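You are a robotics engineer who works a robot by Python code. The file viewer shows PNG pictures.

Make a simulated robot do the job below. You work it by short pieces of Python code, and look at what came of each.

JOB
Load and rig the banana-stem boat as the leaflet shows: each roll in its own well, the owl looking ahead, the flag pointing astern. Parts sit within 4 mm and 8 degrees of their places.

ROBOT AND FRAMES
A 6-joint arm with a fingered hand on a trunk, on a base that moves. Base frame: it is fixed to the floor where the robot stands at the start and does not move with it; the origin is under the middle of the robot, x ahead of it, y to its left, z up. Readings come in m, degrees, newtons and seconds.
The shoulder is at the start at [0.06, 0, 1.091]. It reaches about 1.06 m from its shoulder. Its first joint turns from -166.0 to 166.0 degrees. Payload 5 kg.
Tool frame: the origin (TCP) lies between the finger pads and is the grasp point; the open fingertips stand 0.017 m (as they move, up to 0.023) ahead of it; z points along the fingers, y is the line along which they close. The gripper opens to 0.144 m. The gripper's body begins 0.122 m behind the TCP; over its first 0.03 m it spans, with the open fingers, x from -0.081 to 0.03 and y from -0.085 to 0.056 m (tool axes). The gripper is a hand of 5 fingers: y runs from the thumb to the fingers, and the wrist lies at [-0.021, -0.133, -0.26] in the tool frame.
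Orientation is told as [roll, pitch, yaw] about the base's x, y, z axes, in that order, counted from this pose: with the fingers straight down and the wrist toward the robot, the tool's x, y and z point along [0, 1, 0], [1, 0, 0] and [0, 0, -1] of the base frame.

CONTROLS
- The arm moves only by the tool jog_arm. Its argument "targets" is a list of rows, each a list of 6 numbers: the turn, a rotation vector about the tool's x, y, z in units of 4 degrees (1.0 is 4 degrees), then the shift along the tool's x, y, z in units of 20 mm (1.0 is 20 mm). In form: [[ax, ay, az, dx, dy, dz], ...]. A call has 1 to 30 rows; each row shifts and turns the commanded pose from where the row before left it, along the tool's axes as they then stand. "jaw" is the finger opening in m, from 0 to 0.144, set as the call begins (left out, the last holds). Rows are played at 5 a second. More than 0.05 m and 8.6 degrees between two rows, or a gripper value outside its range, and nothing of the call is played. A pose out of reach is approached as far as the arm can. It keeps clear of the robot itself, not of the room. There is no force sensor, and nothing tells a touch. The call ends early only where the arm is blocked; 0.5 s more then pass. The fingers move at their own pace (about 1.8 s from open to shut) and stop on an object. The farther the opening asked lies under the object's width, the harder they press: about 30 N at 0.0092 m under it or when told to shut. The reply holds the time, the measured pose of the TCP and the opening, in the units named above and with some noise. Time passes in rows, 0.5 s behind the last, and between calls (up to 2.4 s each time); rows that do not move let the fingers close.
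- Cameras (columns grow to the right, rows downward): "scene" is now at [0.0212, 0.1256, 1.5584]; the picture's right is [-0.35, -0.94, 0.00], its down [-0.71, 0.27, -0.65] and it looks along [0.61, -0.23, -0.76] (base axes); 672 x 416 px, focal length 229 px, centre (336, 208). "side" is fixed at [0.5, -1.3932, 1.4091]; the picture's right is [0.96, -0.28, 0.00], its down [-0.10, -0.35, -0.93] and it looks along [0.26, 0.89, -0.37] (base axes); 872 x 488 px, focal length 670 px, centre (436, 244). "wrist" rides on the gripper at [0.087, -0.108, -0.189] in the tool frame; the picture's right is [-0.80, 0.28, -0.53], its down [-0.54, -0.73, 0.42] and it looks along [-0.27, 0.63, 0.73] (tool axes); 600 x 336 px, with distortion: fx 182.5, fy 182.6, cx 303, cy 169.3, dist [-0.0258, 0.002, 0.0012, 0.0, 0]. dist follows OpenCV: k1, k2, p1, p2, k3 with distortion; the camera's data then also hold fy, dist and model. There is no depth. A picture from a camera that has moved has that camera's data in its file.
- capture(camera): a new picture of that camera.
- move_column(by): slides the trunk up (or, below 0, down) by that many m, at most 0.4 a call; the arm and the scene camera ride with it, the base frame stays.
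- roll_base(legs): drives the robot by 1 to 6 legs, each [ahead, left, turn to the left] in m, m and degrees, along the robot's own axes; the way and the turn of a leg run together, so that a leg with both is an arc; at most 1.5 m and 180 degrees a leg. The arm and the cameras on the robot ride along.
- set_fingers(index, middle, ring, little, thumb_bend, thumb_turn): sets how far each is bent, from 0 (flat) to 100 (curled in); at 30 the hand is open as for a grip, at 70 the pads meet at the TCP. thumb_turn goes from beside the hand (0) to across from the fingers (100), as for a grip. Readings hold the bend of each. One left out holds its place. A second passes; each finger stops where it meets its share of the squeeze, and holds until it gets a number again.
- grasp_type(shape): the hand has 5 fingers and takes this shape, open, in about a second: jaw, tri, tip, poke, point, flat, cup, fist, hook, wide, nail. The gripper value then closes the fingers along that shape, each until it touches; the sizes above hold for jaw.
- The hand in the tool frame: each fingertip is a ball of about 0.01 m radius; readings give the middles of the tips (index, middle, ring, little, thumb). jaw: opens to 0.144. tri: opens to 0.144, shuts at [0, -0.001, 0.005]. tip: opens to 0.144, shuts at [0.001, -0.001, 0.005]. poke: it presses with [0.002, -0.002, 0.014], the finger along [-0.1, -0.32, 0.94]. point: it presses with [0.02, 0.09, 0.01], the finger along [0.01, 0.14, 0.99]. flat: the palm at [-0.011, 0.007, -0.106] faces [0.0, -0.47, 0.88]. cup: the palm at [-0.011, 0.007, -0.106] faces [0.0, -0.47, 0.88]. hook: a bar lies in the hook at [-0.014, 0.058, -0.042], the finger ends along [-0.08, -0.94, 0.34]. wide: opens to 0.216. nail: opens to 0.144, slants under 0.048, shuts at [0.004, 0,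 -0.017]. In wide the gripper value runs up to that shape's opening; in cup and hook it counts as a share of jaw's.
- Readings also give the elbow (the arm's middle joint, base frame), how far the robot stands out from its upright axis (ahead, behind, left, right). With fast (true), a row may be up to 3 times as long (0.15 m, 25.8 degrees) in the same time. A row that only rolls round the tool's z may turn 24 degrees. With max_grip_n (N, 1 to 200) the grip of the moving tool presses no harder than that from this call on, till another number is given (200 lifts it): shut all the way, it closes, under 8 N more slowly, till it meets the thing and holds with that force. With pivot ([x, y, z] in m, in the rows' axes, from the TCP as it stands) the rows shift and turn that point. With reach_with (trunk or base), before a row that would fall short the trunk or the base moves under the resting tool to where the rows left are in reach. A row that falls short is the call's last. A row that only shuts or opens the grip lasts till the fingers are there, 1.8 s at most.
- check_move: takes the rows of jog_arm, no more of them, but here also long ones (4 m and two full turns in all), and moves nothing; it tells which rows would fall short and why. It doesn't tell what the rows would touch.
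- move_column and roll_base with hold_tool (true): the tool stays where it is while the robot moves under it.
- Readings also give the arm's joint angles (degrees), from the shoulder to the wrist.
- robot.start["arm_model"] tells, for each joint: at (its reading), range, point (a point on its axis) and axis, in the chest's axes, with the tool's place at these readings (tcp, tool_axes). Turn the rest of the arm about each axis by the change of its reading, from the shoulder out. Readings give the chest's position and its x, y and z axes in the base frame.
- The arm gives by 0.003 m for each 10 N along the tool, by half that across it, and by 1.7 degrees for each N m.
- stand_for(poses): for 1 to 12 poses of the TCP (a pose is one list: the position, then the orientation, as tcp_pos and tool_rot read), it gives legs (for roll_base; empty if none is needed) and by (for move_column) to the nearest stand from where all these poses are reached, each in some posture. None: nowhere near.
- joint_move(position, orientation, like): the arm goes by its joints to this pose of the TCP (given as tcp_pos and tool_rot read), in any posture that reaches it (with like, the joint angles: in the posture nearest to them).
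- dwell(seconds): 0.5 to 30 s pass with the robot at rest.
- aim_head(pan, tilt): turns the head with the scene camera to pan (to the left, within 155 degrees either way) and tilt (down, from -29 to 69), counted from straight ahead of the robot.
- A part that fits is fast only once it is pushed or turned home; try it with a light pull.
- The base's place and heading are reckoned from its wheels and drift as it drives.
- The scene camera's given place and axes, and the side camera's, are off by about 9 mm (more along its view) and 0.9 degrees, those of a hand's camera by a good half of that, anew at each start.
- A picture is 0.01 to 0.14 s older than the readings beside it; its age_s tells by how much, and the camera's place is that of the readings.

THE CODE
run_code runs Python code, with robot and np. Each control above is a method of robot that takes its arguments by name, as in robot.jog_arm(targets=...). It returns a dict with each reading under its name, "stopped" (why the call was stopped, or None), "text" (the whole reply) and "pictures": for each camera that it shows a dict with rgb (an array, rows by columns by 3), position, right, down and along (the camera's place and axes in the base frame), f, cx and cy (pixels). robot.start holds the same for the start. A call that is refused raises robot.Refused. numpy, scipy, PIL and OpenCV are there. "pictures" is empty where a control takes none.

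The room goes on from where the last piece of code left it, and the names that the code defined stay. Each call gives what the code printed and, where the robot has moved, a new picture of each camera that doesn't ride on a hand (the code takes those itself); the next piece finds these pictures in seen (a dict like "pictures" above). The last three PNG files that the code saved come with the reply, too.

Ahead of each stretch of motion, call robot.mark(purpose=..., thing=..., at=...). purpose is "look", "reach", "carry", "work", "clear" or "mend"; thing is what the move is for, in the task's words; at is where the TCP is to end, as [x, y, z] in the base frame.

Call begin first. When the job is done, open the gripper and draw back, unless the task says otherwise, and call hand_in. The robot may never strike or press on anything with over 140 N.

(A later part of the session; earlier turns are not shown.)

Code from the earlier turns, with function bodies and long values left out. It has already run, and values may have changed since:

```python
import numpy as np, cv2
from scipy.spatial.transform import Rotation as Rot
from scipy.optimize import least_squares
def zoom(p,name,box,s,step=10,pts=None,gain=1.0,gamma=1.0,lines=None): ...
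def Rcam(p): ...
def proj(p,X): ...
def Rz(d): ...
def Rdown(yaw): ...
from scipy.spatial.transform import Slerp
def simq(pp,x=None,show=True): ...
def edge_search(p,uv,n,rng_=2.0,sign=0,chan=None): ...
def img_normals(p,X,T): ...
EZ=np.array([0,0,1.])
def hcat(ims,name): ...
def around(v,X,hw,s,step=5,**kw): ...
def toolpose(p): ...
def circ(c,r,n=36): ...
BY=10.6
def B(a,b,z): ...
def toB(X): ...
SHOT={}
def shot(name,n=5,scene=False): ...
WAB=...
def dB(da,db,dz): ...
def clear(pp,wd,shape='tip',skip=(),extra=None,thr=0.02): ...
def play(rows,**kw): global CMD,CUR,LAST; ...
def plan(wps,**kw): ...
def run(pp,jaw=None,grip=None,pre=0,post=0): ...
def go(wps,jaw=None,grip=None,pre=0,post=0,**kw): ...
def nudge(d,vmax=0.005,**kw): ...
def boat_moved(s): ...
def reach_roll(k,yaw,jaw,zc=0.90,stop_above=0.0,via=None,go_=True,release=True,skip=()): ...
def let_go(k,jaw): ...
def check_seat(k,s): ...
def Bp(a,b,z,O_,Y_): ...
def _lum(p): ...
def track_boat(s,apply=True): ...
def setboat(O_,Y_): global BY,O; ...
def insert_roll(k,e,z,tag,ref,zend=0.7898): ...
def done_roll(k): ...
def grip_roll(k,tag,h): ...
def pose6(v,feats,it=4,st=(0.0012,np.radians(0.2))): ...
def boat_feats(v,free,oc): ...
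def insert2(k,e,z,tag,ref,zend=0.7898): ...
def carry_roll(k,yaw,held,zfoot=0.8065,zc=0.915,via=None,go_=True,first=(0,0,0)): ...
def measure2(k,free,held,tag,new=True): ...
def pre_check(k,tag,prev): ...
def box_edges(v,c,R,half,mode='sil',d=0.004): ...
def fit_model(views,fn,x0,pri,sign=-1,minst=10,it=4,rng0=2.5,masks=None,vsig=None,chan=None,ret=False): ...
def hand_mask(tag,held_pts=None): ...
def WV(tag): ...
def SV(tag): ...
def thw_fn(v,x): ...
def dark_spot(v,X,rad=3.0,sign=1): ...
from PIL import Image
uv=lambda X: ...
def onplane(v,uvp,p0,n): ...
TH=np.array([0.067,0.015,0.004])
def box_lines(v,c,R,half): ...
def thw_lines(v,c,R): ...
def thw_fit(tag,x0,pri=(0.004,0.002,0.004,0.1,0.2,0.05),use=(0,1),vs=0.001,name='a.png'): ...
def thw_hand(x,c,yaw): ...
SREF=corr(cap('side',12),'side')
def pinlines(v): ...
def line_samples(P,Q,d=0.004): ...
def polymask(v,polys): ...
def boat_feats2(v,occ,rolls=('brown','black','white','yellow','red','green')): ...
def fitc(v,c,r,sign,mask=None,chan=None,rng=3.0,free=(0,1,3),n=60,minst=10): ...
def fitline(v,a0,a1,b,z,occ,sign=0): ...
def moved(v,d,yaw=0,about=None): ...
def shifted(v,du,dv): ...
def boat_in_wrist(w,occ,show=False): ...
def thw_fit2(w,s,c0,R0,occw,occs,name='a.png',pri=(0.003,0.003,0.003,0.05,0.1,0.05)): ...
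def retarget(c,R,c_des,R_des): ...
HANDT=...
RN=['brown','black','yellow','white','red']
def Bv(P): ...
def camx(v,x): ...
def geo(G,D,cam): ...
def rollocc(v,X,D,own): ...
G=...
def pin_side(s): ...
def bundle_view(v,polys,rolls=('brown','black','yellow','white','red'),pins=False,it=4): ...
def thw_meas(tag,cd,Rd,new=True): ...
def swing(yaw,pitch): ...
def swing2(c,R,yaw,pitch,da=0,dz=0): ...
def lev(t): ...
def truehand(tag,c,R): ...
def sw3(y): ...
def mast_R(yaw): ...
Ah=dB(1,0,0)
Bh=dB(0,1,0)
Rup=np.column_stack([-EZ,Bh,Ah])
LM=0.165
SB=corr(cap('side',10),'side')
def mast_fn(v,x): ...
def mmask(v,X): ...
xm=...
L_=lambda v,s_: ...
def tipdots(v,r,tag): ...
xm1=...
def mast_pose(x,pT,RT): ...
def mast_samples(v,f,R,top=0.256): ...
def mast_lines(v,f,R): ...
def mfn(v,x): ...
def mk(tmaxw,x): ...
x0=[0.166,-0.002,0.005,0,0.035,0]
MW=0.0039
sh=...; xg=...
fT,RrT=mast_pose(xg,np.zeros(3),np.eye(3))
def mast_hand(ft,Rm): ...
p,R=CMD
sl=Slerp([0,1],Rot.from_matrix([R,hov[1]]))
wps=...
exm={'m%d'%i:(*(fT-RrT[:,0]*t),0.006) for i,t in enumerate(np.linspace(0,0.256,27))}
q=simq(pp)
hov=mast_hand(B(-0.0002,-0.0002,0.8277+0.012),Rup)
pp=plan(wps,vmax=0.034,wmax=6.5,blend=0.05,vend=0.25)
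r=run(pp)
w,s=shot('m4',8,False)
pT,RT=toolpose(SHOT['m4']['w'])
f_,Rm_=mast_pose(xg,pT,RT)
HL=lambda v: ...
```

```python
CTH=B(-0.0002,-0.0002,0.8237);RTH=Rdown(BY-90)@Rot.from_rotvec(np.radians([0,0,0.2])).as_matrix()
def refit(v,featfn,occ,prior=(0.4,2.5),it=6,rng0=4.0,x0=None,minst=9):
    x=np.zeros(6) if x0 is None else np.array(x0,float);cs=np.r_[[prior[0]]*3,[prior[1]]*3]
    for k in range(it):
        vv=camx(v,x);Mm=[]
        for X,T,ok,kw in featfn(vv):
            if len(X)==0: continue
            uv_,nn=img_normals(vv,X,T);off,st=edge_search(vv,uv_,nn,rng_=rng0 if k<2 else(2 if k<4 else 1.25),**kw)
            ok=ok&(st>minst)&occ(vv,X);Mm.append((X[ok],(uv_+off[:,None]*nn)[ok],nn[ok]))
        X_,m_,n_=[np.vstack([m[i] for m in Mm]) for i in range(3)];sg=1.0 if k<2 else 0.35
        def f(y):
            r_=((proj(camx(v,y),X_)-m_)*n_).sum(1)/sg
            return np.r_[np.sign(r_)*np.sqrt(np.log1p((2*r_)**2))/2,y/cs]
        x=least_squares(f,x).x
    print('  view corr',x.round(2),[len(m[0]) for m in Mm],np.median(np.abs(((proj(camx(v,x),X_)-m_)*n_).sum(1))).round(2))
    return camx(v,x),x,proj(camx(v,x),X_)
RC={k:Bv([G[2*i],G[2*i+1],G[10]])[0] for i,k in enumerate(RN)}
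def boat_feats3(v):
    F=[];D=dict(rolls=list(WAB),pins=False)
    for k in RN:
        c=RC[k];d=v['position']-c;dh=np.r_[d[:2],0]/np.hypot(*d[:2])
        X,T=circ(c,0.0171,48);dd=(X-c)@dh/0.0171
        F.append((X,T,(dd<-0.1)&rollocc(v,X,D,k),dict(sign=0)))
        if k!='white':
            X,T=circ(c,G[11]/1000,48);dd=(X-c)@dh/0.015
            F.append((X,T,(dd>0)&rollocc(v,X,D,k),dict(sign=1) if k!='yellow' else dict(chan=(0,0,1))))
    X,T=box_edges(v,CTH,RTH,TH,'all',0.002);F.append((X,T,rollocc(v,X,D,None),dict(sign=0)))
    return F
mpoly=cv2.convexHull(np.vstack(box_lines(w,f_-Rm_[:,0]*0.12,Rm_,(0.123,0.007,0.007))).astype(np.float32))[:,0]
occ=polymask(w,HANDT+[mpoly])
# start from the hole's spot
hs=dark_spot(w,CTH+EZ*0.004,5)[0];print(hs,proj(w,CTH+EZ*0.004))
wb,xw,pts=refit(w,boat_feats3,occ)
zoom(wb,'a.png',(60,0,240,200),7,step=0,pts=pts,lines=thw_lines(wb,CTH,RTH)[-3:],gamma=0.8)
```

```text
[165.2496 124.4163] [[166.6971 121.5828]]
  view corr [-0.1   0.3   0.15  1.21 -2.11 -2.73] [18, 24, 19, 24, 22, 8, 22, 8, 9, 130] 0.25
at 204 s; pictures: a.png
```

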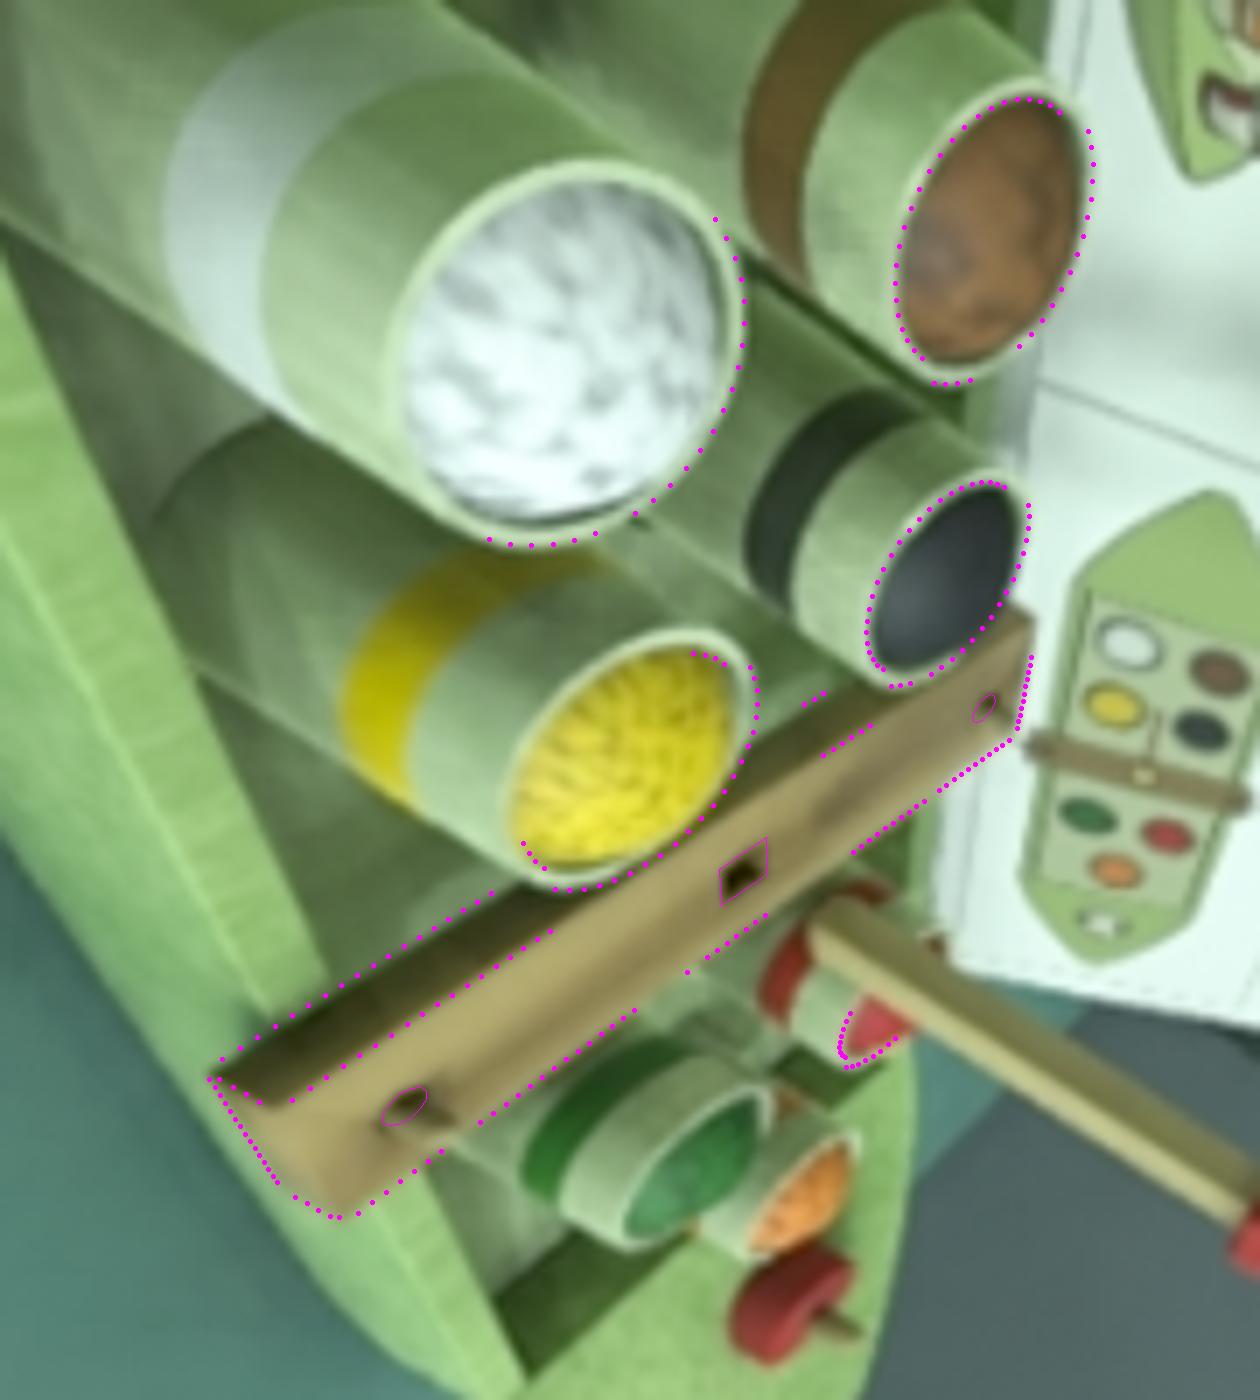

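```python
def thw_side(s):
    fn=lambda v,x:box_edges(v,CTH,RTH,TH,'sil',0.002)
    X,T=fn(s,0);ok=rollocc(s,X,dict(rolls=list(WAB),pins=False),None)
    uv_,nn=img_normals(s,X,T);off,st=edge_search(s,uv_,nn,rng_=1.5,chan=(-1,1,0));ok&=st>5
    d=least_squares(lambda d:(nn@d-off)[ok]/0.2,[0,0],loss='cauchy').x
    print('  side shift by thwart edges',d.round(2),'hole spot',(dark_spot(s,CTH+EZ*0.004,2.5)[0]-proj(s,CTH+EZ*0.004)[0]).round(2));return d
dS=thw_side(SB)
ML=0.243
def mast_lines(v,f,R): return box_lines(v,f-R[:,0]*ML/2,R,(ML/2,MW,MW))+box_lines(v,f-R[:,0]*0.0818,R,(0.004,0.0068,0.0068))
def mast_fit(wb,sv,f0,Rm0,zmin=0.829,name='a.png',tmax=0.14,pri=(0.003,0.003,0.003,0.12,0.03,0.03),twin=None):
    P=lambda x:(f0+x[:3],Rm0@Rot.from_rotvec(x[3:]).as_matrix())
    def fn(v,x):
        f,R=P(x);return box_edges(v,f-R[:,0]*ML/2,R,(ML/2,MW,MW),'all' if 'dist' in v else 'sil',0.002)
    def m(v,X):
        t=(f0-X)@Rm0[:,0];hand=(t>tmax)&((t<0.19)|('dist' in v))
        return (np.abs(t-0.0818)>0.009)&~hand&(X[:,2]>zmin)
    x,sh=fit_model([wb,sv],fn,np.zeros(6),pri,sign=0,minst=9,masks=[m,m],vsig=[0.0001,0.0002],it=6,rng0=1.75)
    f,R=P(x);ax=-R[:,0];at=lambda z:(toB(f+ax*(z-f[2])/ax[2])*1000).round(2)
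    print('  foot',(toB(f)*1000).round(2),'lean a,b deg',np.degrees([ax@Ah,ax@Bh]).round(2),'twist',np.degrees(np.arctan2(R[:,1]@Ah,R[:,1]@Bh)).round(1),'axis at thwart',at(0.8277),'at floor',at(0.8014))
    hcat([around(wb,f+EZ*0.012,40,11,gamma=0.7,step=0,lines=mast_lines(wb,f,R)+HL(wb)[-1:]),around(sv,f+EZ*0.115,88,5,gamma=0.7,step=0,lines=mast_lines(sv,f,R)+HL(sv)[-1:]),around(sv,np.r_[f[:2],0.835],15,20,gamma=0.7,step=0,lines=mast_lines(sv,f,R)+HL(sv)[-1:])],name)
    return f,R
Q=Rcam(wb)@Rcam(w).T;f0=wb['position']+Q@(f_-w['position']);Rm0=Q@Rm_;print(toB(f0))
f4,Rm4=mast_fit(wb,shifted(s,*dS),f0,Rm0)
f4,Rm4=mast_fit(wb,shifted(s,*dS),f4,Rm4)
```

```text
side shift by thwart edges [0.53 0.02] hole spot [-0.24  0.05]
[-0.0017  0.001   0.841 ]
  fit [ 0.001  -0.0037 -0.0006  0.0808 -0.005  -0.0007] sd [0.0002 0.0002 0.0003 0.0133 0.0014 0.0009] n [160, 163] res 0.12 view shifts [[-0.0, 0.0, -0.0], [0.0, -0.0, 0.0]]
  foot [  2.05   1.29 840.33] lean a,b deg [-0.63 -0.38] twist 4.1 axis at thwart [  2.18   1.38 827.7 ] at floor [  2.47   1.55 801.4 ]
  fit [ 0.     -0.     -0.0005  0.0003 -0.0003  0.0003] sd [0.0002 0.0002 0.0003 0.0134 0.0014 0.0009] n [159, 162] res 0.12 view shifts [[-0.0, 0.0, -0.0], [0.0, -0.0, 0.0]]
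  foot [  2.09   1.33 839.84] lean a,b deg [-0.65 -0.4 ] twist 4.1 axis at thwart [  2.23   1.41 827.7 ] at floor [  2.53   1.59 801.4 ]
at 204 s; pictures: none, as the robot has not moved
```

```python
dS=(-0.18,0.03)
f4,Rm4=mast_fit(wb,shifted(s,*dS),f4,Rm4,name='m.png')
import os;print(os.path.getsize('m.png'))
```

```text
  fit [ 0.0009 -0.0011  0.      0.0044 -0.0002  0.0001] sd [0.0002 0.0002 0.0004 0.0134 0.0014 0.0009] n [161, 163] res 0.12 view shifts [[-0.0, 0.0, -0.0], [0.0, -0.0, 0.0]]
  foot [  3.36   2.01 839.85] lean a,b deg [-0.66 -0.4 ] twist 4.3 axis at thwart [  3.5   2.1 827.7] at floor [  3.8    2.28 801.4 ]
1130749
at 204 s; pictures: none, as the robot has not moved
```

View /tmp/m.png

```text
The path /tmp/m.png does not exist. Please provide a valid path.
```

```python
print(os.getcwd())
im=Image.open('m.png');print(im.size)
im.crop((0,0,880,880)).save('a.png');im.crop((880,0,im.width,880)).save('b.png')
```

```text
/workdir/runs/start0
(2360, 880)
at 204 s; pictures: a.png, b.png
```

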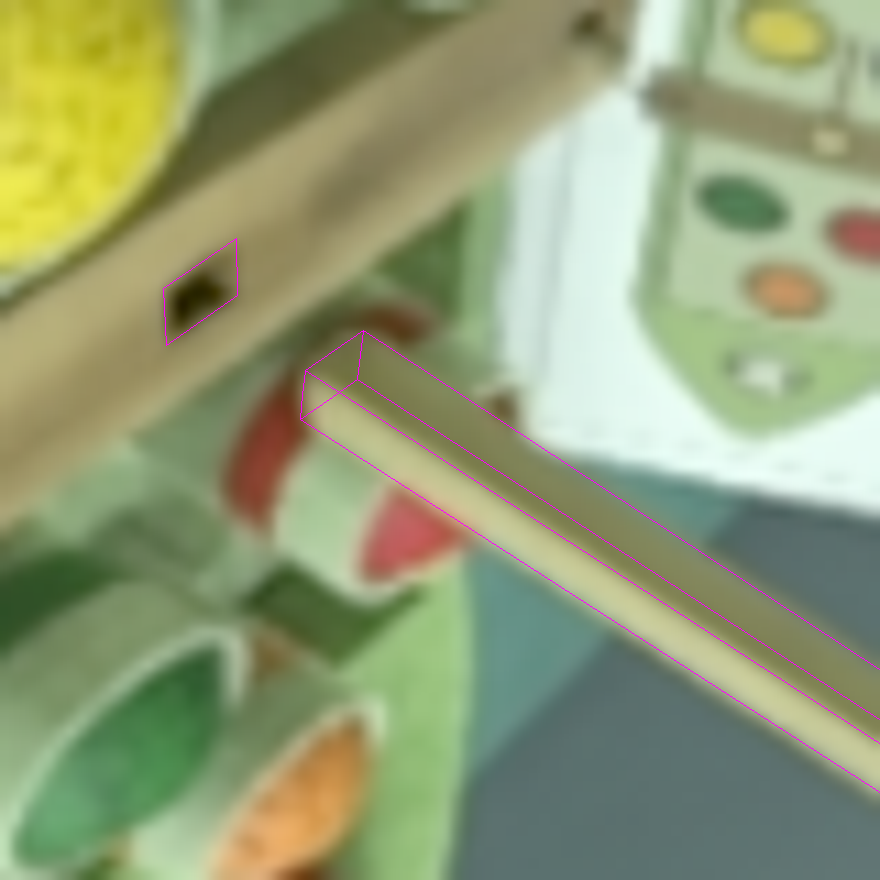

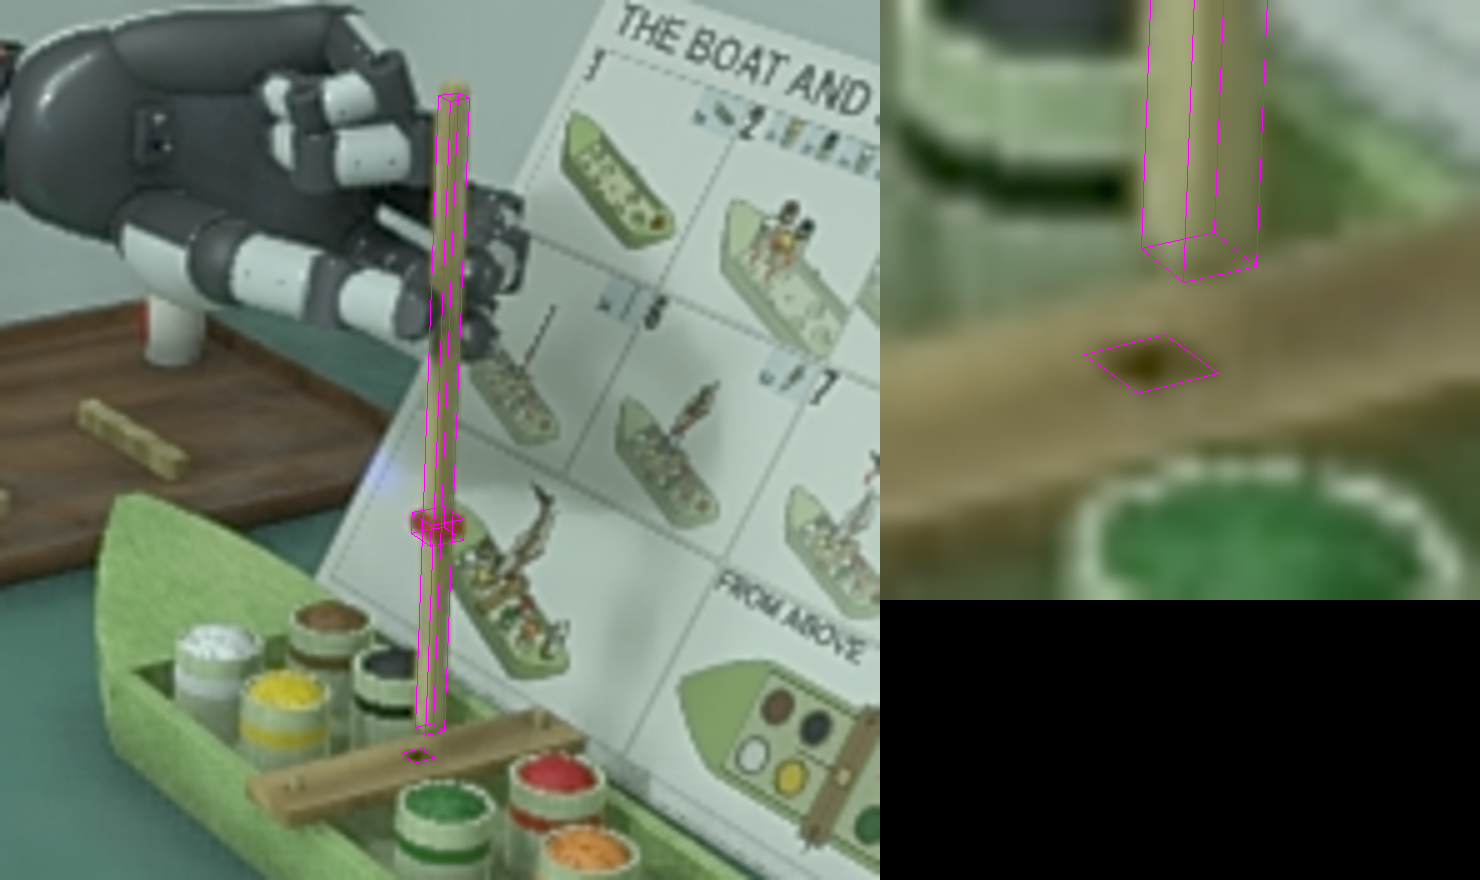

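```python
ML=0.248
def profile(v,f,R,ts,half=0.009):
    """colour profile across the mast, in mm about its axis"""
    out=[];xs=np.linspace(-half,half,73)
    for t in ts:
        c=f-R[:,0]*t;d=c-v['position'];d-=R[:,0]*(d@R[:,0]);d/=np.linalg.norm(d);lat=np.cross(R[:,0],d)
        u=proj(v,c+xs[:,None]*lat).astype(np.float32);out.append(cv2.remap(v['rgb'].astype(np.float32),u[None,:,0],u[None,:,1],cv2.INTER_CUBIC)[0])
    cs=sorted([(R[:,1]*i+R[:,2]*j)@lat*0.004*1000 for i in(1,-1) for j in(1,-1)]);near=min([((R[:,1]*i+R[:,2]*j)@d,(R[:,1]*i+R[:,2]*j)@lat*4) for i in(1,-1) for j in(1,-1)])[1]
    P_=np.mean(out,0);g=np.linalg.norm(P_[4:]-P_[:-4],axis=1);x_=xs[2:-2]*1000
    pk_=[i for i in range(1,len(g)-1) if g[i]>=g[i-1] and g[i]>g[i+1] and g[i]>0.12*g.max()]
    pe=[(round(float(x_[i]+0.25*0.5*(g[i-1]-g[i+1])/(g[i-1]-2*g[i]+g[i+1])),2),int(g[i])) for i in pk_]
    print('   model edges',np.round([cs[0],near,cs[-1]],2),'seen',pe)
Rflat=np.column_stack([Rz(xm1[3])[:,0],-Rz(xm1[3])[:,1],-EZ])
print('m1 flat');profile(WV('m1'),xm1[:3],Rflat,np.arange(0.04,0.07,0.002));profile(WV('m1'),xm1[:3],Rflat,np.arange(0.115,0.14,0.002))
print('side flat');profile(SREF,xm[:3],Rflat,np.arange(0.04,0.07,0.002))
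print('m3');pT3,RT3=toolpose(SHOT['m3']['w']);profile(WV('m3'),*mast_pose(xg,pT3,RT3),np.arange(0.04,0.07,0.002))
print('m4');profile(wb,f4,Rm4,np.arange(0.04,0.07,0.002));profile(wb,f4,Rm4,np.arange(0.095,0.13,0.002))
print('m4 side');sv=shifted(s,*dS);profile(sv,f4,Rm4,np.arange(0.004,0.03,0.002));profile(sv,f4,Rm4,np.arange(0.04,0.07,0.002));profile(sv,f4,Rm4,np.arange(0.095,0.13,0.002));profile(sv,f4,Rm4,np.arange(0.2,0.235,0.002))
```

```text
m1 flat
   model edges [-5.45  1.52  5.45] seen [(-7.12, 6), (-4.66, 44), (2.44, 45), (6.44, 24)]
   model edges [-5.45  1.52  5.45] seen [(-7.57, 5), (-4.71, 40), (2.76, 30)]
side flat
   model edges [-5.29  2.    5.29] seen [(-5.97, 14), (0.33, 26), (4.56, 32)]
m3
   model edges [-5.45  1.5   5.45] seen [(-5.24, 60), (1.66, 43)]
m4
   model edges [-5.56  1.06  5.56] seen [(-6.13, 20), (1.03, 69), (5.41, 81)]
   model edges [-5.56  1.06  5.56] seen [(-5.85, 9), (1.02, 73), (5.51, 63)]
m4 side
   model edges [-5.49 -1.37  5.49] seen [(-5.84, 43), (-0.58, 33), (2.57, 5), (4.64, 6), (7.41, 11)]
   model edges [-5.49 -1.37  5.49] seen [(-5.45, 28), (-0.66, 27), (5.54, 44), (8.07, 21)]
   model edges [-5.49 -1.37  5.49] seen [(-4.42, 13), (-0.91, 25), (5.56, 28)]
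   model edges [-5.49 -1.37  5.49] seen [(-5.95, 68), (-3.52, 19), (-0.65, 15), (3.24, 10), (6.4, 13)]
at 204 s; pictures: none, as the robot has not moved
```

```python
def mast_fit(wb,sv,f0,Rm0,zmin=0.829,name='a.png',tmax=0.14,pri=(0.003,0.003,0.003,0,0.03,0.03)):
    P=lambda x:(f0+x[:3],Rm0@Rot.from_rotvec(x[3:]).as_matrix())
    def fn(v,x):
        f,R=P(x);return box_edges(v,f-R[:,0]*ML/2,R,(ML/2,MW,MW),'sil',0.002)
    def m(v,X):
        t=(f0-X)@Rm0[:,0];hand=(t>tmax)&((t<0.19)|('dist' in v))
        return (np.abs(t-0.0818)>0.009)&~hand&(X[:,2]>zmin)&(t<0.24)
    x,sh=fit_model([wb,sv],fn,np.zeros(6),pri,sign=0,minst=9,masks=[m,m],vsig=[0.0001,0.0002],it=6,rng0=1.75)
    f,R=P(x);ax=-R[:,0];at=lambda z:(toB(f+ax*(z-f[2])/ax[2])*1000).round(2)
    print('  foot',(toB(f)*1000).round(2),'lean a,b deg',np.degrees([ax@Ah,ax@Bh]).round(2),'axis at thwart',at(0.8277),'at floor',at(0.8014))
    hcat([around(wb,np.r_[f[:2],0.85],40,10,gamma=0.7,step=0,lines=mast_lines(wb,f,R)+HL(wb)[-1:]),around(sv,np.r_[f[:2],0.845],25,16,gamma=0.7,step=0,lines=mast_lines(sv,f,R)+HL(sv)[-1:])],name)
    return f,R
MW=0.004
f4,Rm4=mast_fit(wb,sv,f4,Rz(3.0)@Rm4)
fd=B(-0.0002,-0.0002,0.8277+0.003)
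tg=retarget(f4,Rm4,fd,Rup);print((tg[0]-CMD[0])*1000)
r=go([tg],vmax=0.003,wmax=0.6)
def mast_meas(tag,fd,Rd,new=True,zmin=0.829,pri=(0.003,0.003,0.003,0,0.03,0.03)):
    global xw
    if new: w,s=shot(tag,8,False)
    else: w,s=WV(tag),SV(tag)
    v0=camx(w,xw)
    mp=cv2.convexHull(np.vstack(box_lines(v0,fd-Rd[:,0]*0.12,Rd,(0.123,0.007,0.007))).astype(np.float32))[:,0]
    wb,xw,pts=refit(w,boat_feats3,polymask(w,HANDT+[mp]),x0=xw,rng0=3)
    track_boat(s,apply=False)
    f,R=mast_fit(wb,shifted(s,*dS),fd,Rd,zmin=zmin,pri=pri)
    return f,R,wb,shifted(s,*dS)
f5,Rm5,wb5,sv5=mast_meas('m5',fd,Rup)
print('hole spot',dark_spot(wb5,CTH+EZ*0.004,3)[0]-proj(wb5,CTH+EZ*0.004)[0])
profile(wb5,f5,Rm5,np.arange(0.006,0.03,0.002));profile(sv5,f5,Rm5,np.arange(0.012,0.04,0.002))
```

```text
fit [ 0.0001  0.0001 -0.0002  0.     -0.0005  0.0008] sd [0.0002 0.0003 0.0003 0.0017 0.0011] n [99, 156] res 0.13 view shifts [[-0.0, 0.0, 0.0], [0.0, -0.0, -0.0]]
  foot [  3.27   2.14 839.69] lean a,b deg [-0.67 -0.48] axis at thwart [  3.41   2.25 827.7 ] at floor [  3.71   2.47 801.4 ]
[-1.4048  1.3536 -8.8936]
t 205.2 cmd [ 0.9825 -0.3599  0.9951] pic-cmd [ 0.9 -2.3 -2.2] read-cmd [ 1.5 -0.8 -0.3] drot [0.15 0.1  0.26] w 0.0033 stopped None q [  -7.7   31.3  119.6 -139.9   86.4   37.1] chest z 1.0902
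  view corr [-0.    0.22 -0.07  1.76 -0.76 -2.31] [17, 24, 13, 24, 22, 21, 18, 7, 8, 124] 0.3
boat moved (mm, mm, deg) [ 0.64  2.3  -0.28] res 0.6
  fit [-0.0012 -0.0003 -0.0004  0.      0.003  -0.0076] sd [0.0002 0.0003 0.0003 0.0016 0.0011] n [99, 161] res 0.12 view shifts [[-0.0, -0.0, -0.0], [0.1, 0.0, 0.1]]
  foot [ -0.12  -1.45 830.32] lean a,b deg [0.17 0.44] axis at thwart [ -0.13  -1.47 827.7 ] at floor [ -0.21  -1.67 801.4 ]
hole spot [-0.5978 -0.1495]
   model edges [-5.49  1.37  5.49] seen [(-8.36, 30), (-4.76, 8), (1.24, 70), (5.57, 61), (7.97, 10)]
   model edges [-5.58 -0.91  5.58] seen [(-5.49, 40), (0.01, 21), (3.35, 8), (5.59, 13)]
at 205 s; pictures: scene, side, a.png
```

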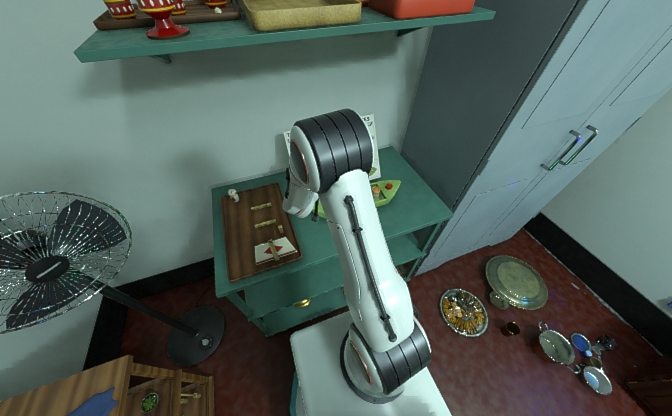

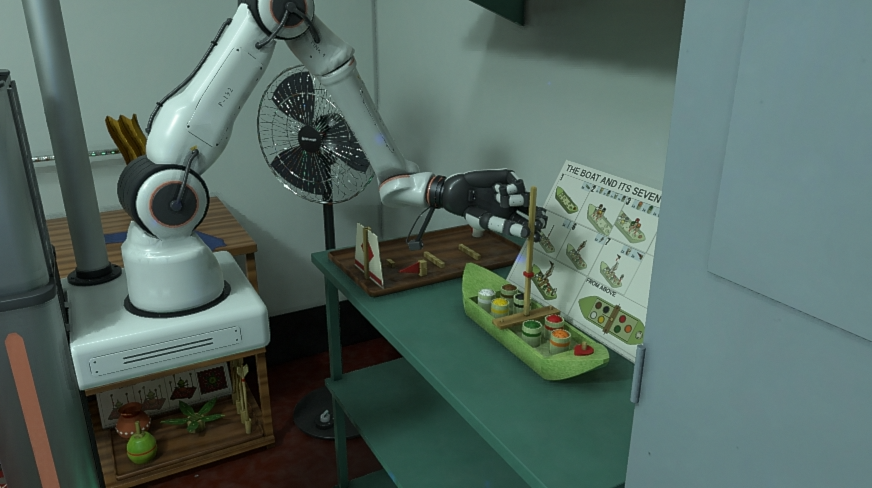

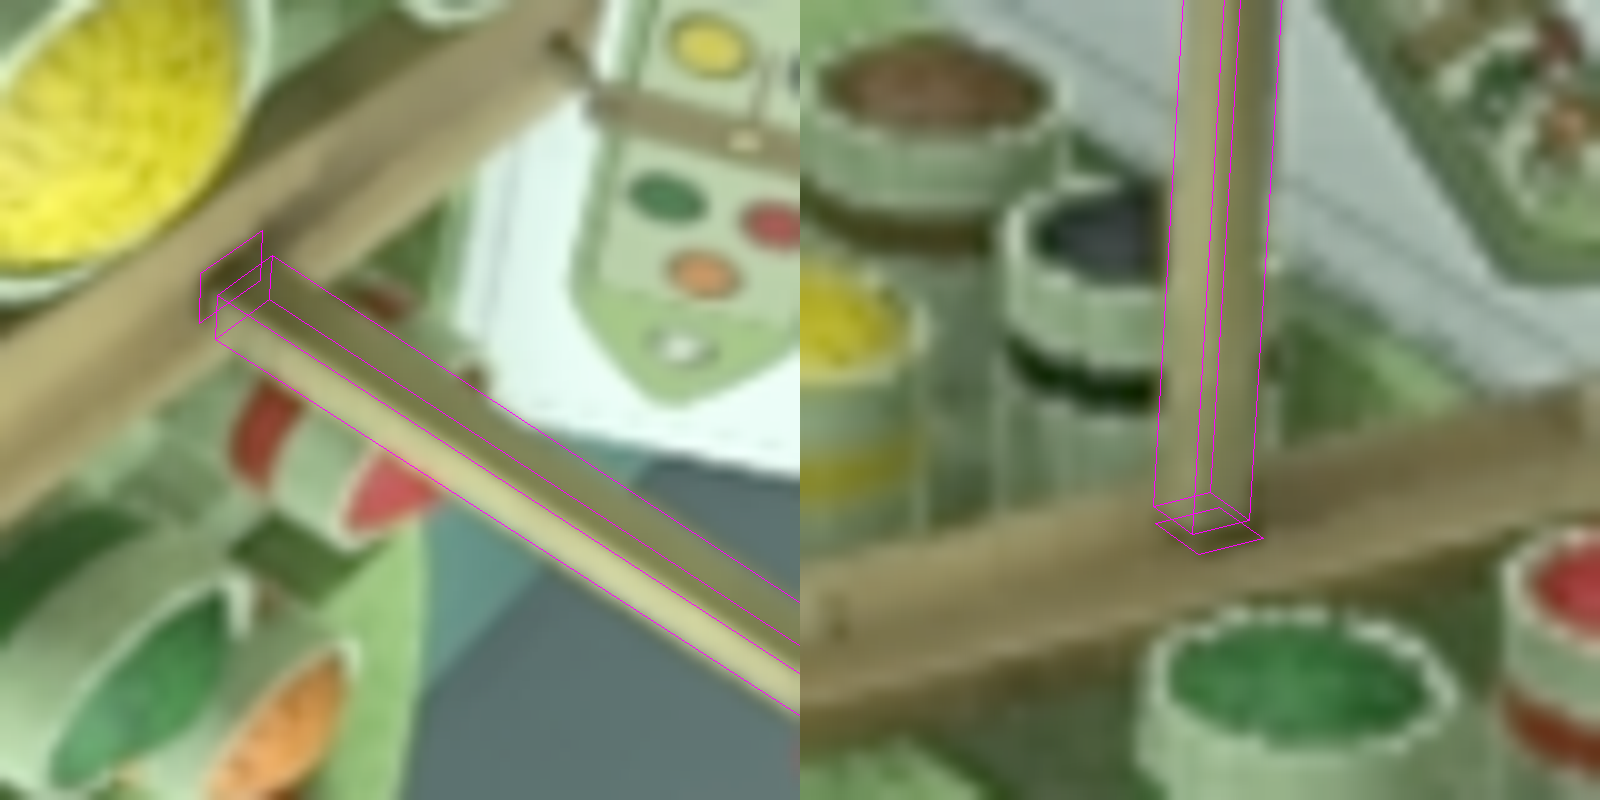

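```python
p,R=CMD;d1=dB(-0.00005,0.00125,0)
r=run([(p+d1,R),(p+d1,R)]+[(p+d1-EZ*d,R) for d in(0.0015,0.0032,0.0048)])
f6,Rm6,wb6,sv6=mast_meas('m6',f5+d1-EZ*0.0048,Rm5,zmin=0.831,pri=(0.003,0.003,0,0,0.03,0.03))
def collar_z(v,f,R):
    c=f-R[:,0]*0.0818;ts=np.linspace(-0.012,0.012,97);d=v['position']-c;d-=R[:,0]*(d@R[:,0]);d/=np.linalg.norm(d)
    lat=np.cross(d,R[:,0]);P_=0
    for l in np.linspace(-0.008,0.008,17):
        u=proj(v,c-ts[:,None]*R[:,0]+lat*l).astype(np.float32);P_=P_+cv2.remap(v['rgb'].astype(np.float32),u[None,:,0],u[None,:,1],cv2.INTER_CUBIC)[0]
    red=P_[:,0]-P_[:,1];red=np.clip(red-red.min()-0.3*(red.max()-red.min()),0,None)
    return round(float((c[2]+(red@ts)/red.sum())*1000),2)
print('collar z',[(collar_z(a,f,R_),collar_z(b,f,R_)) for a,b,f,R_ in[(wb5,sv5,f5,Rm5),(wb6,sv6,f6,Rm6)]])
```

```text
t 206.5 cmd [ 0.9837 -0.3596  0.9903] pic-cmd [ 1.  -1.   0.7] read-cmd [2.8 0.5 0.8] drot [ 0.16 -0.05  0.19] w 0.0032 stopped None q [  -7.7   31.9  119.1 -140.1   86.6   37.2] chest z 1.0902
  view corr [-0.09  0.09 -0.18  1.87 -1.85 -1.01] [12, 24, 12, 24, 17, 22, 21, 8, 9, 124] 0.25
boat moved (mm, mm, deg) [ 0.65  2.33 -0.28] res 0.58
  fit [-0.0029  0.0036  0.      0.      0.0196 -0.0181] sd [0.0002 0.0003 0.0016 0.0011] n [90, 161] res 0.12 view shifts [[-0.0, 0.0, 0.0], [-0.0, 0.0, 0.0]]
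  foot [ -4.21  -2.43 825.52] lean a,b deg [1.3  1.47] axis at thwart [ -4.16  -2.38 827.7 ] at floor [ -4.75  -3.05 801.4 ]
collar z [(912.21, 910.73), (911.94, 910.41)]
at 206 s; pictures: scene, side, a.png
```

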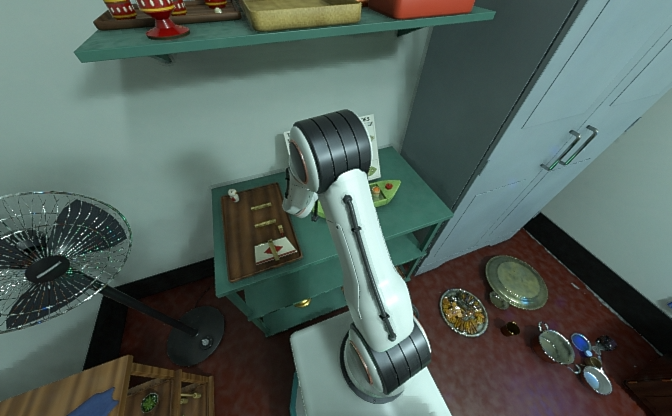

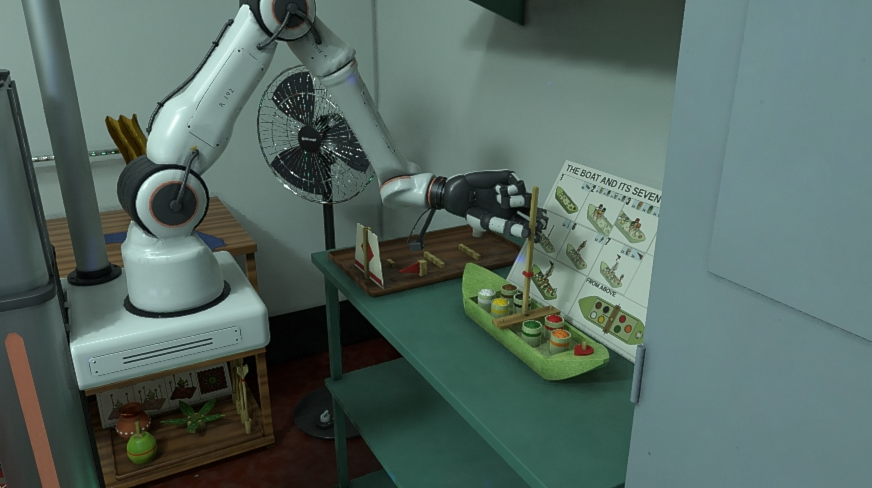

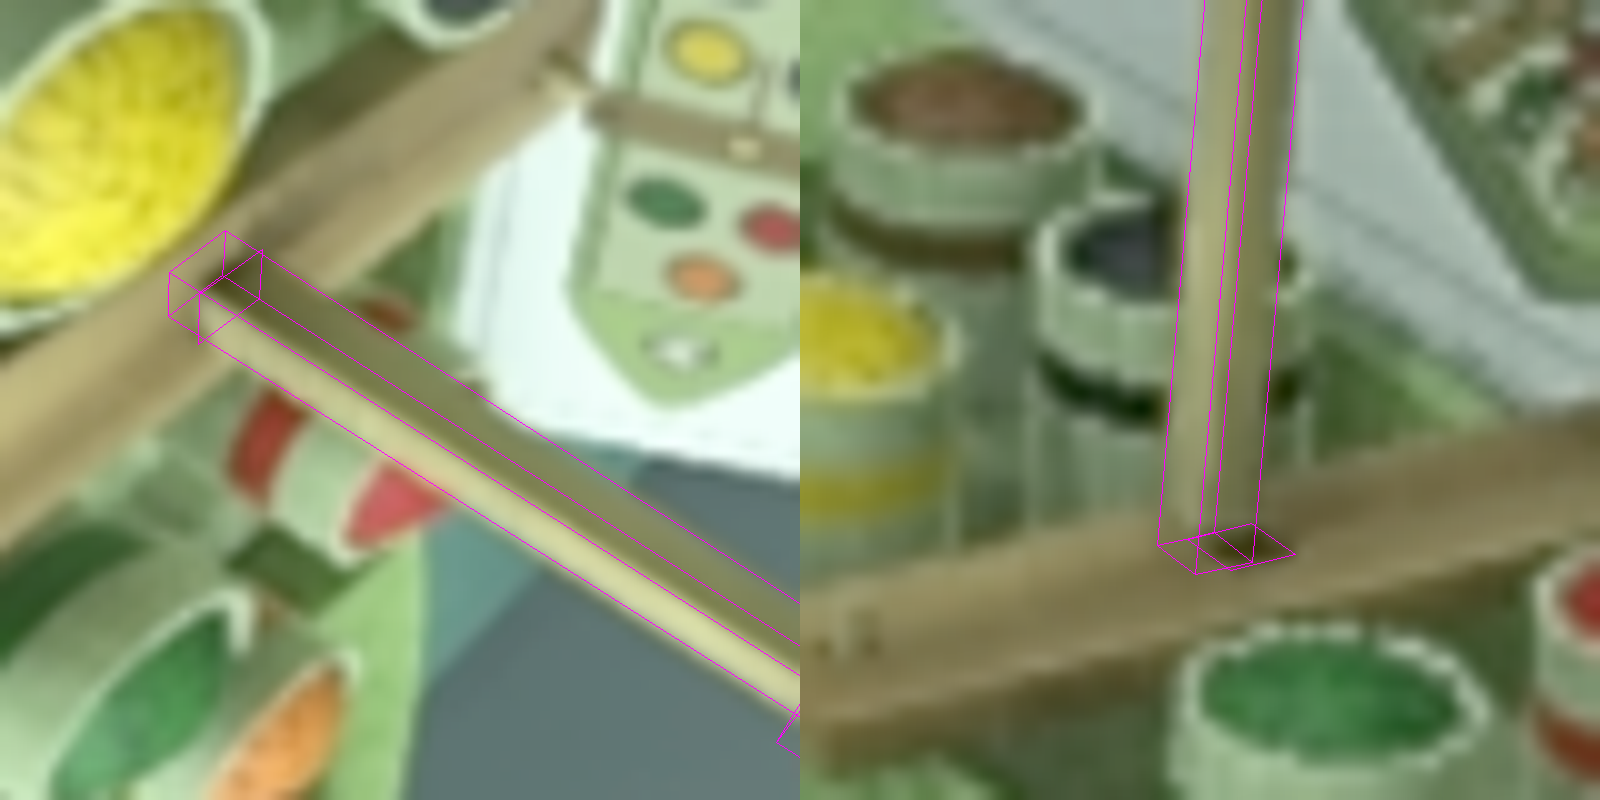

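```python
def true_tool(tag,wb):
    w=WV(tag);pT,RT=toolpose(SHOT[tag]['w']);Q=Rcam(wb)@Rcam(w).T
    return wb['position']+Q@(pT-w['position']),Q@RT
for t,v,cm in[('m4',wb,np.array([0.9839,-0.3612,1.0039])),('m5',wb5,np.array([0.9825,-0.3599,0.9951])),('m6',wb6,CMD[0])]:
    p_,R_=true_tool(t,v);print(t,((toB(p_)-toB(cm))*1000).round(2),np.degrees(Rot.from_matrix(R_@CMD[1].T).as_rotvec()).round(2))
print(collar_z(wb,f4,Rm4),collar_z(sv,f4,Rm4))
r=nudge([0,0,0.009],vmax=0.004)
f7,Rm7,wb7,sv7=mast_meas('m7',f6+dB(0.002,0.001,0.0085),Rm6,zmin=0.831,pri=(0.003,0.003,0.003,0,0.03,0.03))
print(collar_z(wb7,f7,Rm7),collar_z(sv7,f7,Rm7))
p_,R_=true_tool('m7',wb7);print(((toB(p_)-toB(CMD[0]))*1000).round(2),np.degrees(Rot.from_matrix(R_@CMD[1].T).as_rotvec()).round(2))
hcat([around(wb7,f7,14,30,gamma=0.8,step=0),around(sv7,f7,10,42,gamma=0.8,step=0)],'b.png')
```

```text
m4 [-2.52 -0.17  1.28] [-0.81 -1.1  -0.79]
m5 [-1.01  0.31 -0.96] [-0.03  0.01  0.36]
m6 [-1.48  1.88  1.52] [-0.05 -0.05  0.14]
923.31 921.63
t 207.7 cmd [ 0.9837 -0.3596  0.9993] pic-cmd [ 1.5  0.6 -1. ] read-cmd [ 0.5  0.4 -0.9] drot [0.26 0.18 0.18] w 0.0045 stopped None q [  -7.8   30.8  119.3 -139.4   86.1   36.5] chest z 1.0902
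  view corr [-0.06  0.4   0.21 -0.24 -0.28 -2.26] [17, 24, 16, 24, 22, 14, 20, 7, 8, 132] 0.28
boat moved (mm, mm, deg) [ 0.65  2.32 -0.28] res 0.58
  fit [ 0.0041  0.0023 -0.0006  0.     -0.0033  0.0359] sd [0.0002 0.0002 0.0003 0.0016 0.001 ] n [101, 161] res 0.13 view shifts [[-0.0, 0.0, -0.0], [0.0, -0.0, 0.0]]
  foot [ -3.69   2.97 833.46] lean a,b deg [ 1.11 -0.59] axis at thwart [ -3.8    3.03 827.7 ] at floor [ -4.31   3.3  801.4 ]
917.52 915.89
[-2.62  0.48 -0.5 ] [ 0.17 -0.21  0.4 ]
at 208 s; pictures: scene, side, a.png, b.png
```

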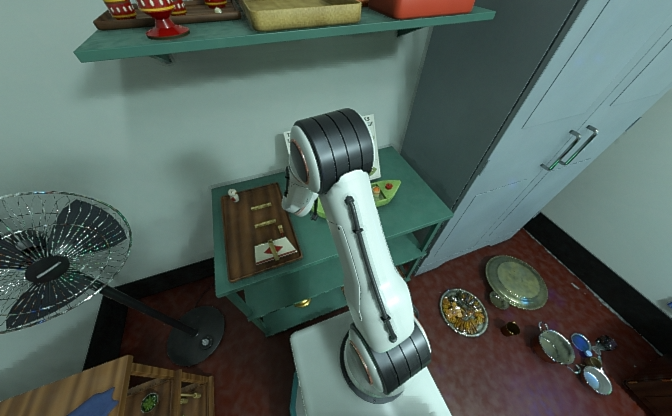

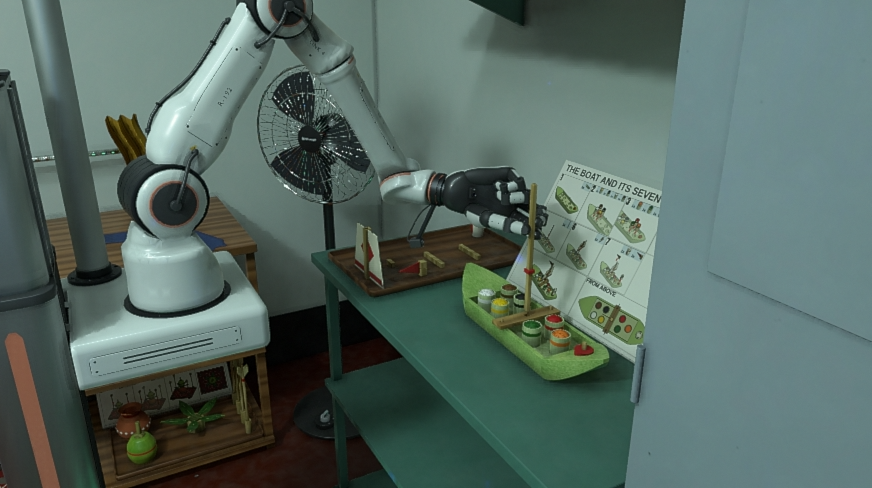

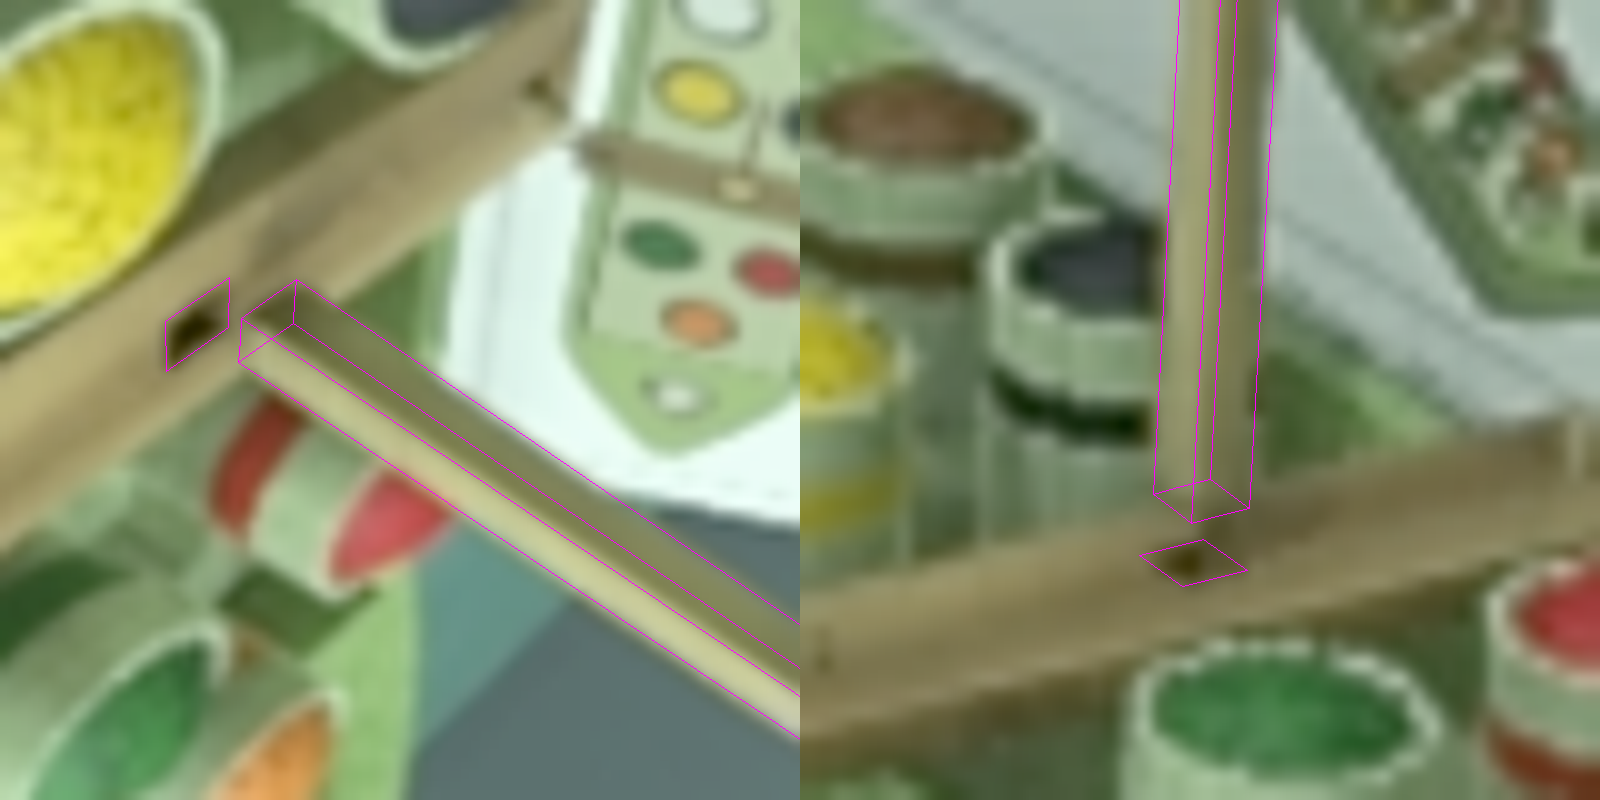

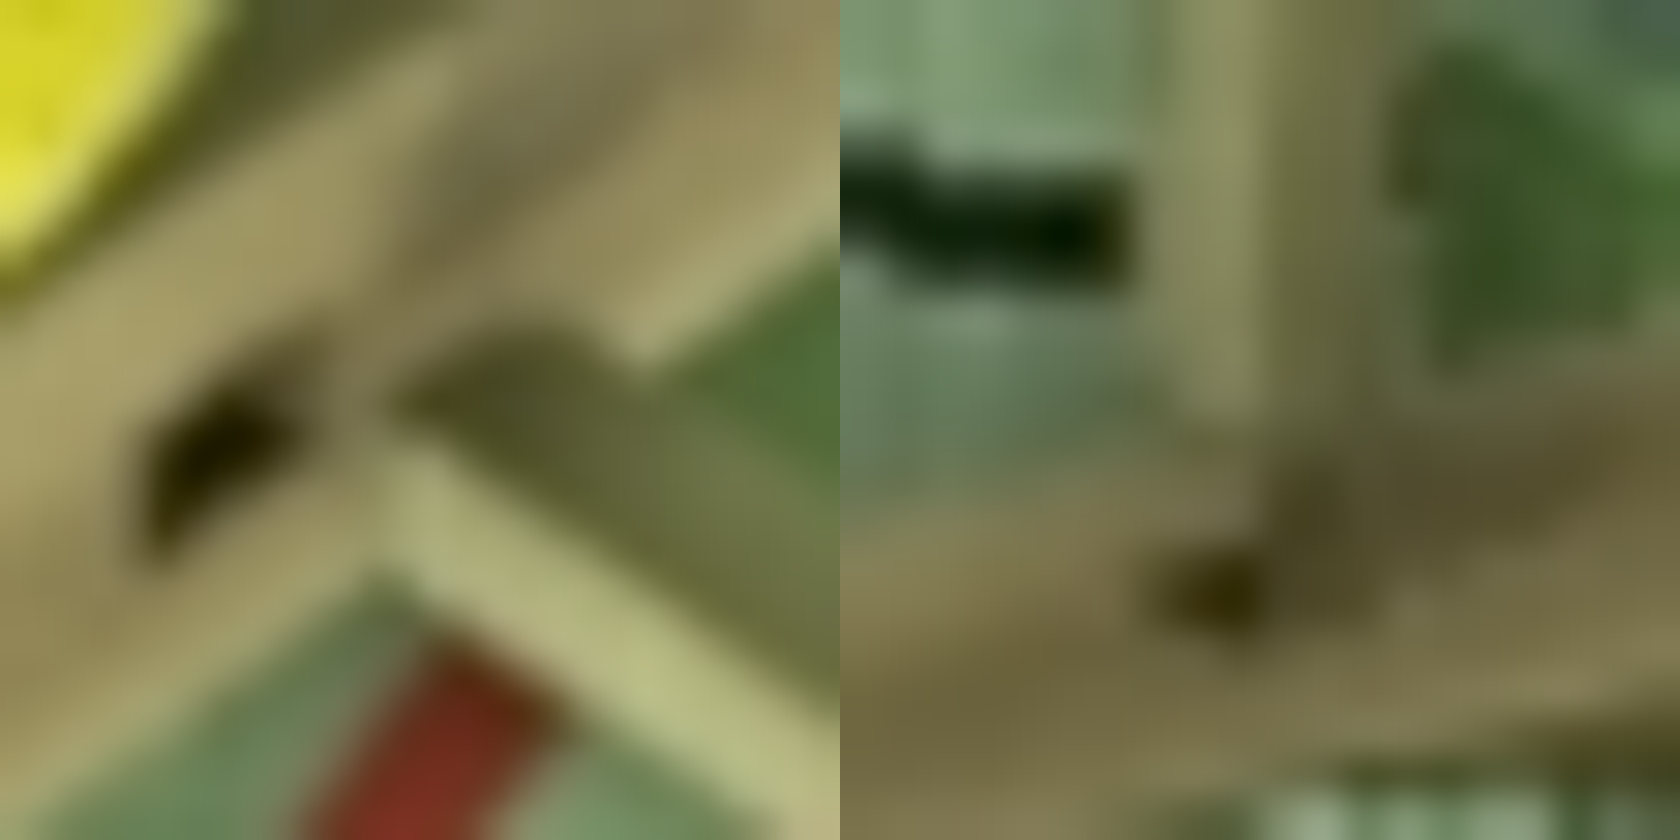

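```python
fd=B(-0.0002,-0.0002,f7[2]-0.001)
tg=retarget(f7,Rm7,fd,Rup);print((tg[0]-CMD[0])*1000)
r=go([tg],vmax=0.002,wmax=0.5,post=1)
f8,Rm8,wb8,sv8=mast_meas('m8',fd,Rup,zmin=0.831)
print(collar_z(wb8,f8,Rm8),collar_z(sv8,f8,Rm8))
p_,R_=true_tool('m8',wb8);print(((toB(p_)-toB(CMD[0]))*1000).round(2),np.degrees(Rot.from_matrix(R_@CMD[1].T).as_rotvec()).round(2))
profile(wb8,f8,Rm8,np.arange(0.04,0.07,0.002));profile(sv8,f8,Rm8,np.arange(0.012,0.04,0.002))
```

```text
[-1.4007 -0.5492 -1.1069]
t 208.7 cmd [ 0.9823 -0.3601  0.9981] pic-cmd [ 0.9 -1.2 -0.3] read-cmd [ 2.3 -0.3  0.1] drot [ 0.06 -0.12  0.26] w 0.0048 stopped None q [  -7.8   31.5  119.4 -140.4   87.2   35.7] chest z 1.0901
  view corr [ 0.13  0.23  0.22  0.68 -0.74 -2.41] [17, 24, 16, 24, 23, 16, 17, 8, 9, 125] 0.26
boat moved (mm, mm, deg) [ 0.64  2.32 -0.28] res 0.59
  fit [ 0.0003 -0.0007  0.0005  0.      0.0003  0.0018] sd [0.0002 0.0002 0.0003 0.0016 0.001 ] n [101, 161] res 0.13 view shifts [[-0.0, 0.0, -0.0], [0.0, -0.0, 0.0]]
  foot [  0.54  -0.07 832.99] lean a,b deg [ 0.02 -0.1 ] axis at thwart [  0.54  -0.06 827.7 ] at floor [  0.53  -0.02 801.4 ]
916.64 915.2
[-1.6   0.45 -0.4 ] [ 0.12 -0.31  0.55]
   model edges [-5.5   1.32  5.5 ] seen [(-6.06, 19), (1.05, 74), (5.49, 85)]
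   model edges [-5.58 -0.93  5.58] seen [(-5.38, 42), (-0.34, 20), (3.72, 8), (5.67, 13), (7.73, 10)]
at 209 s; pictures: scene, side, a.png
```

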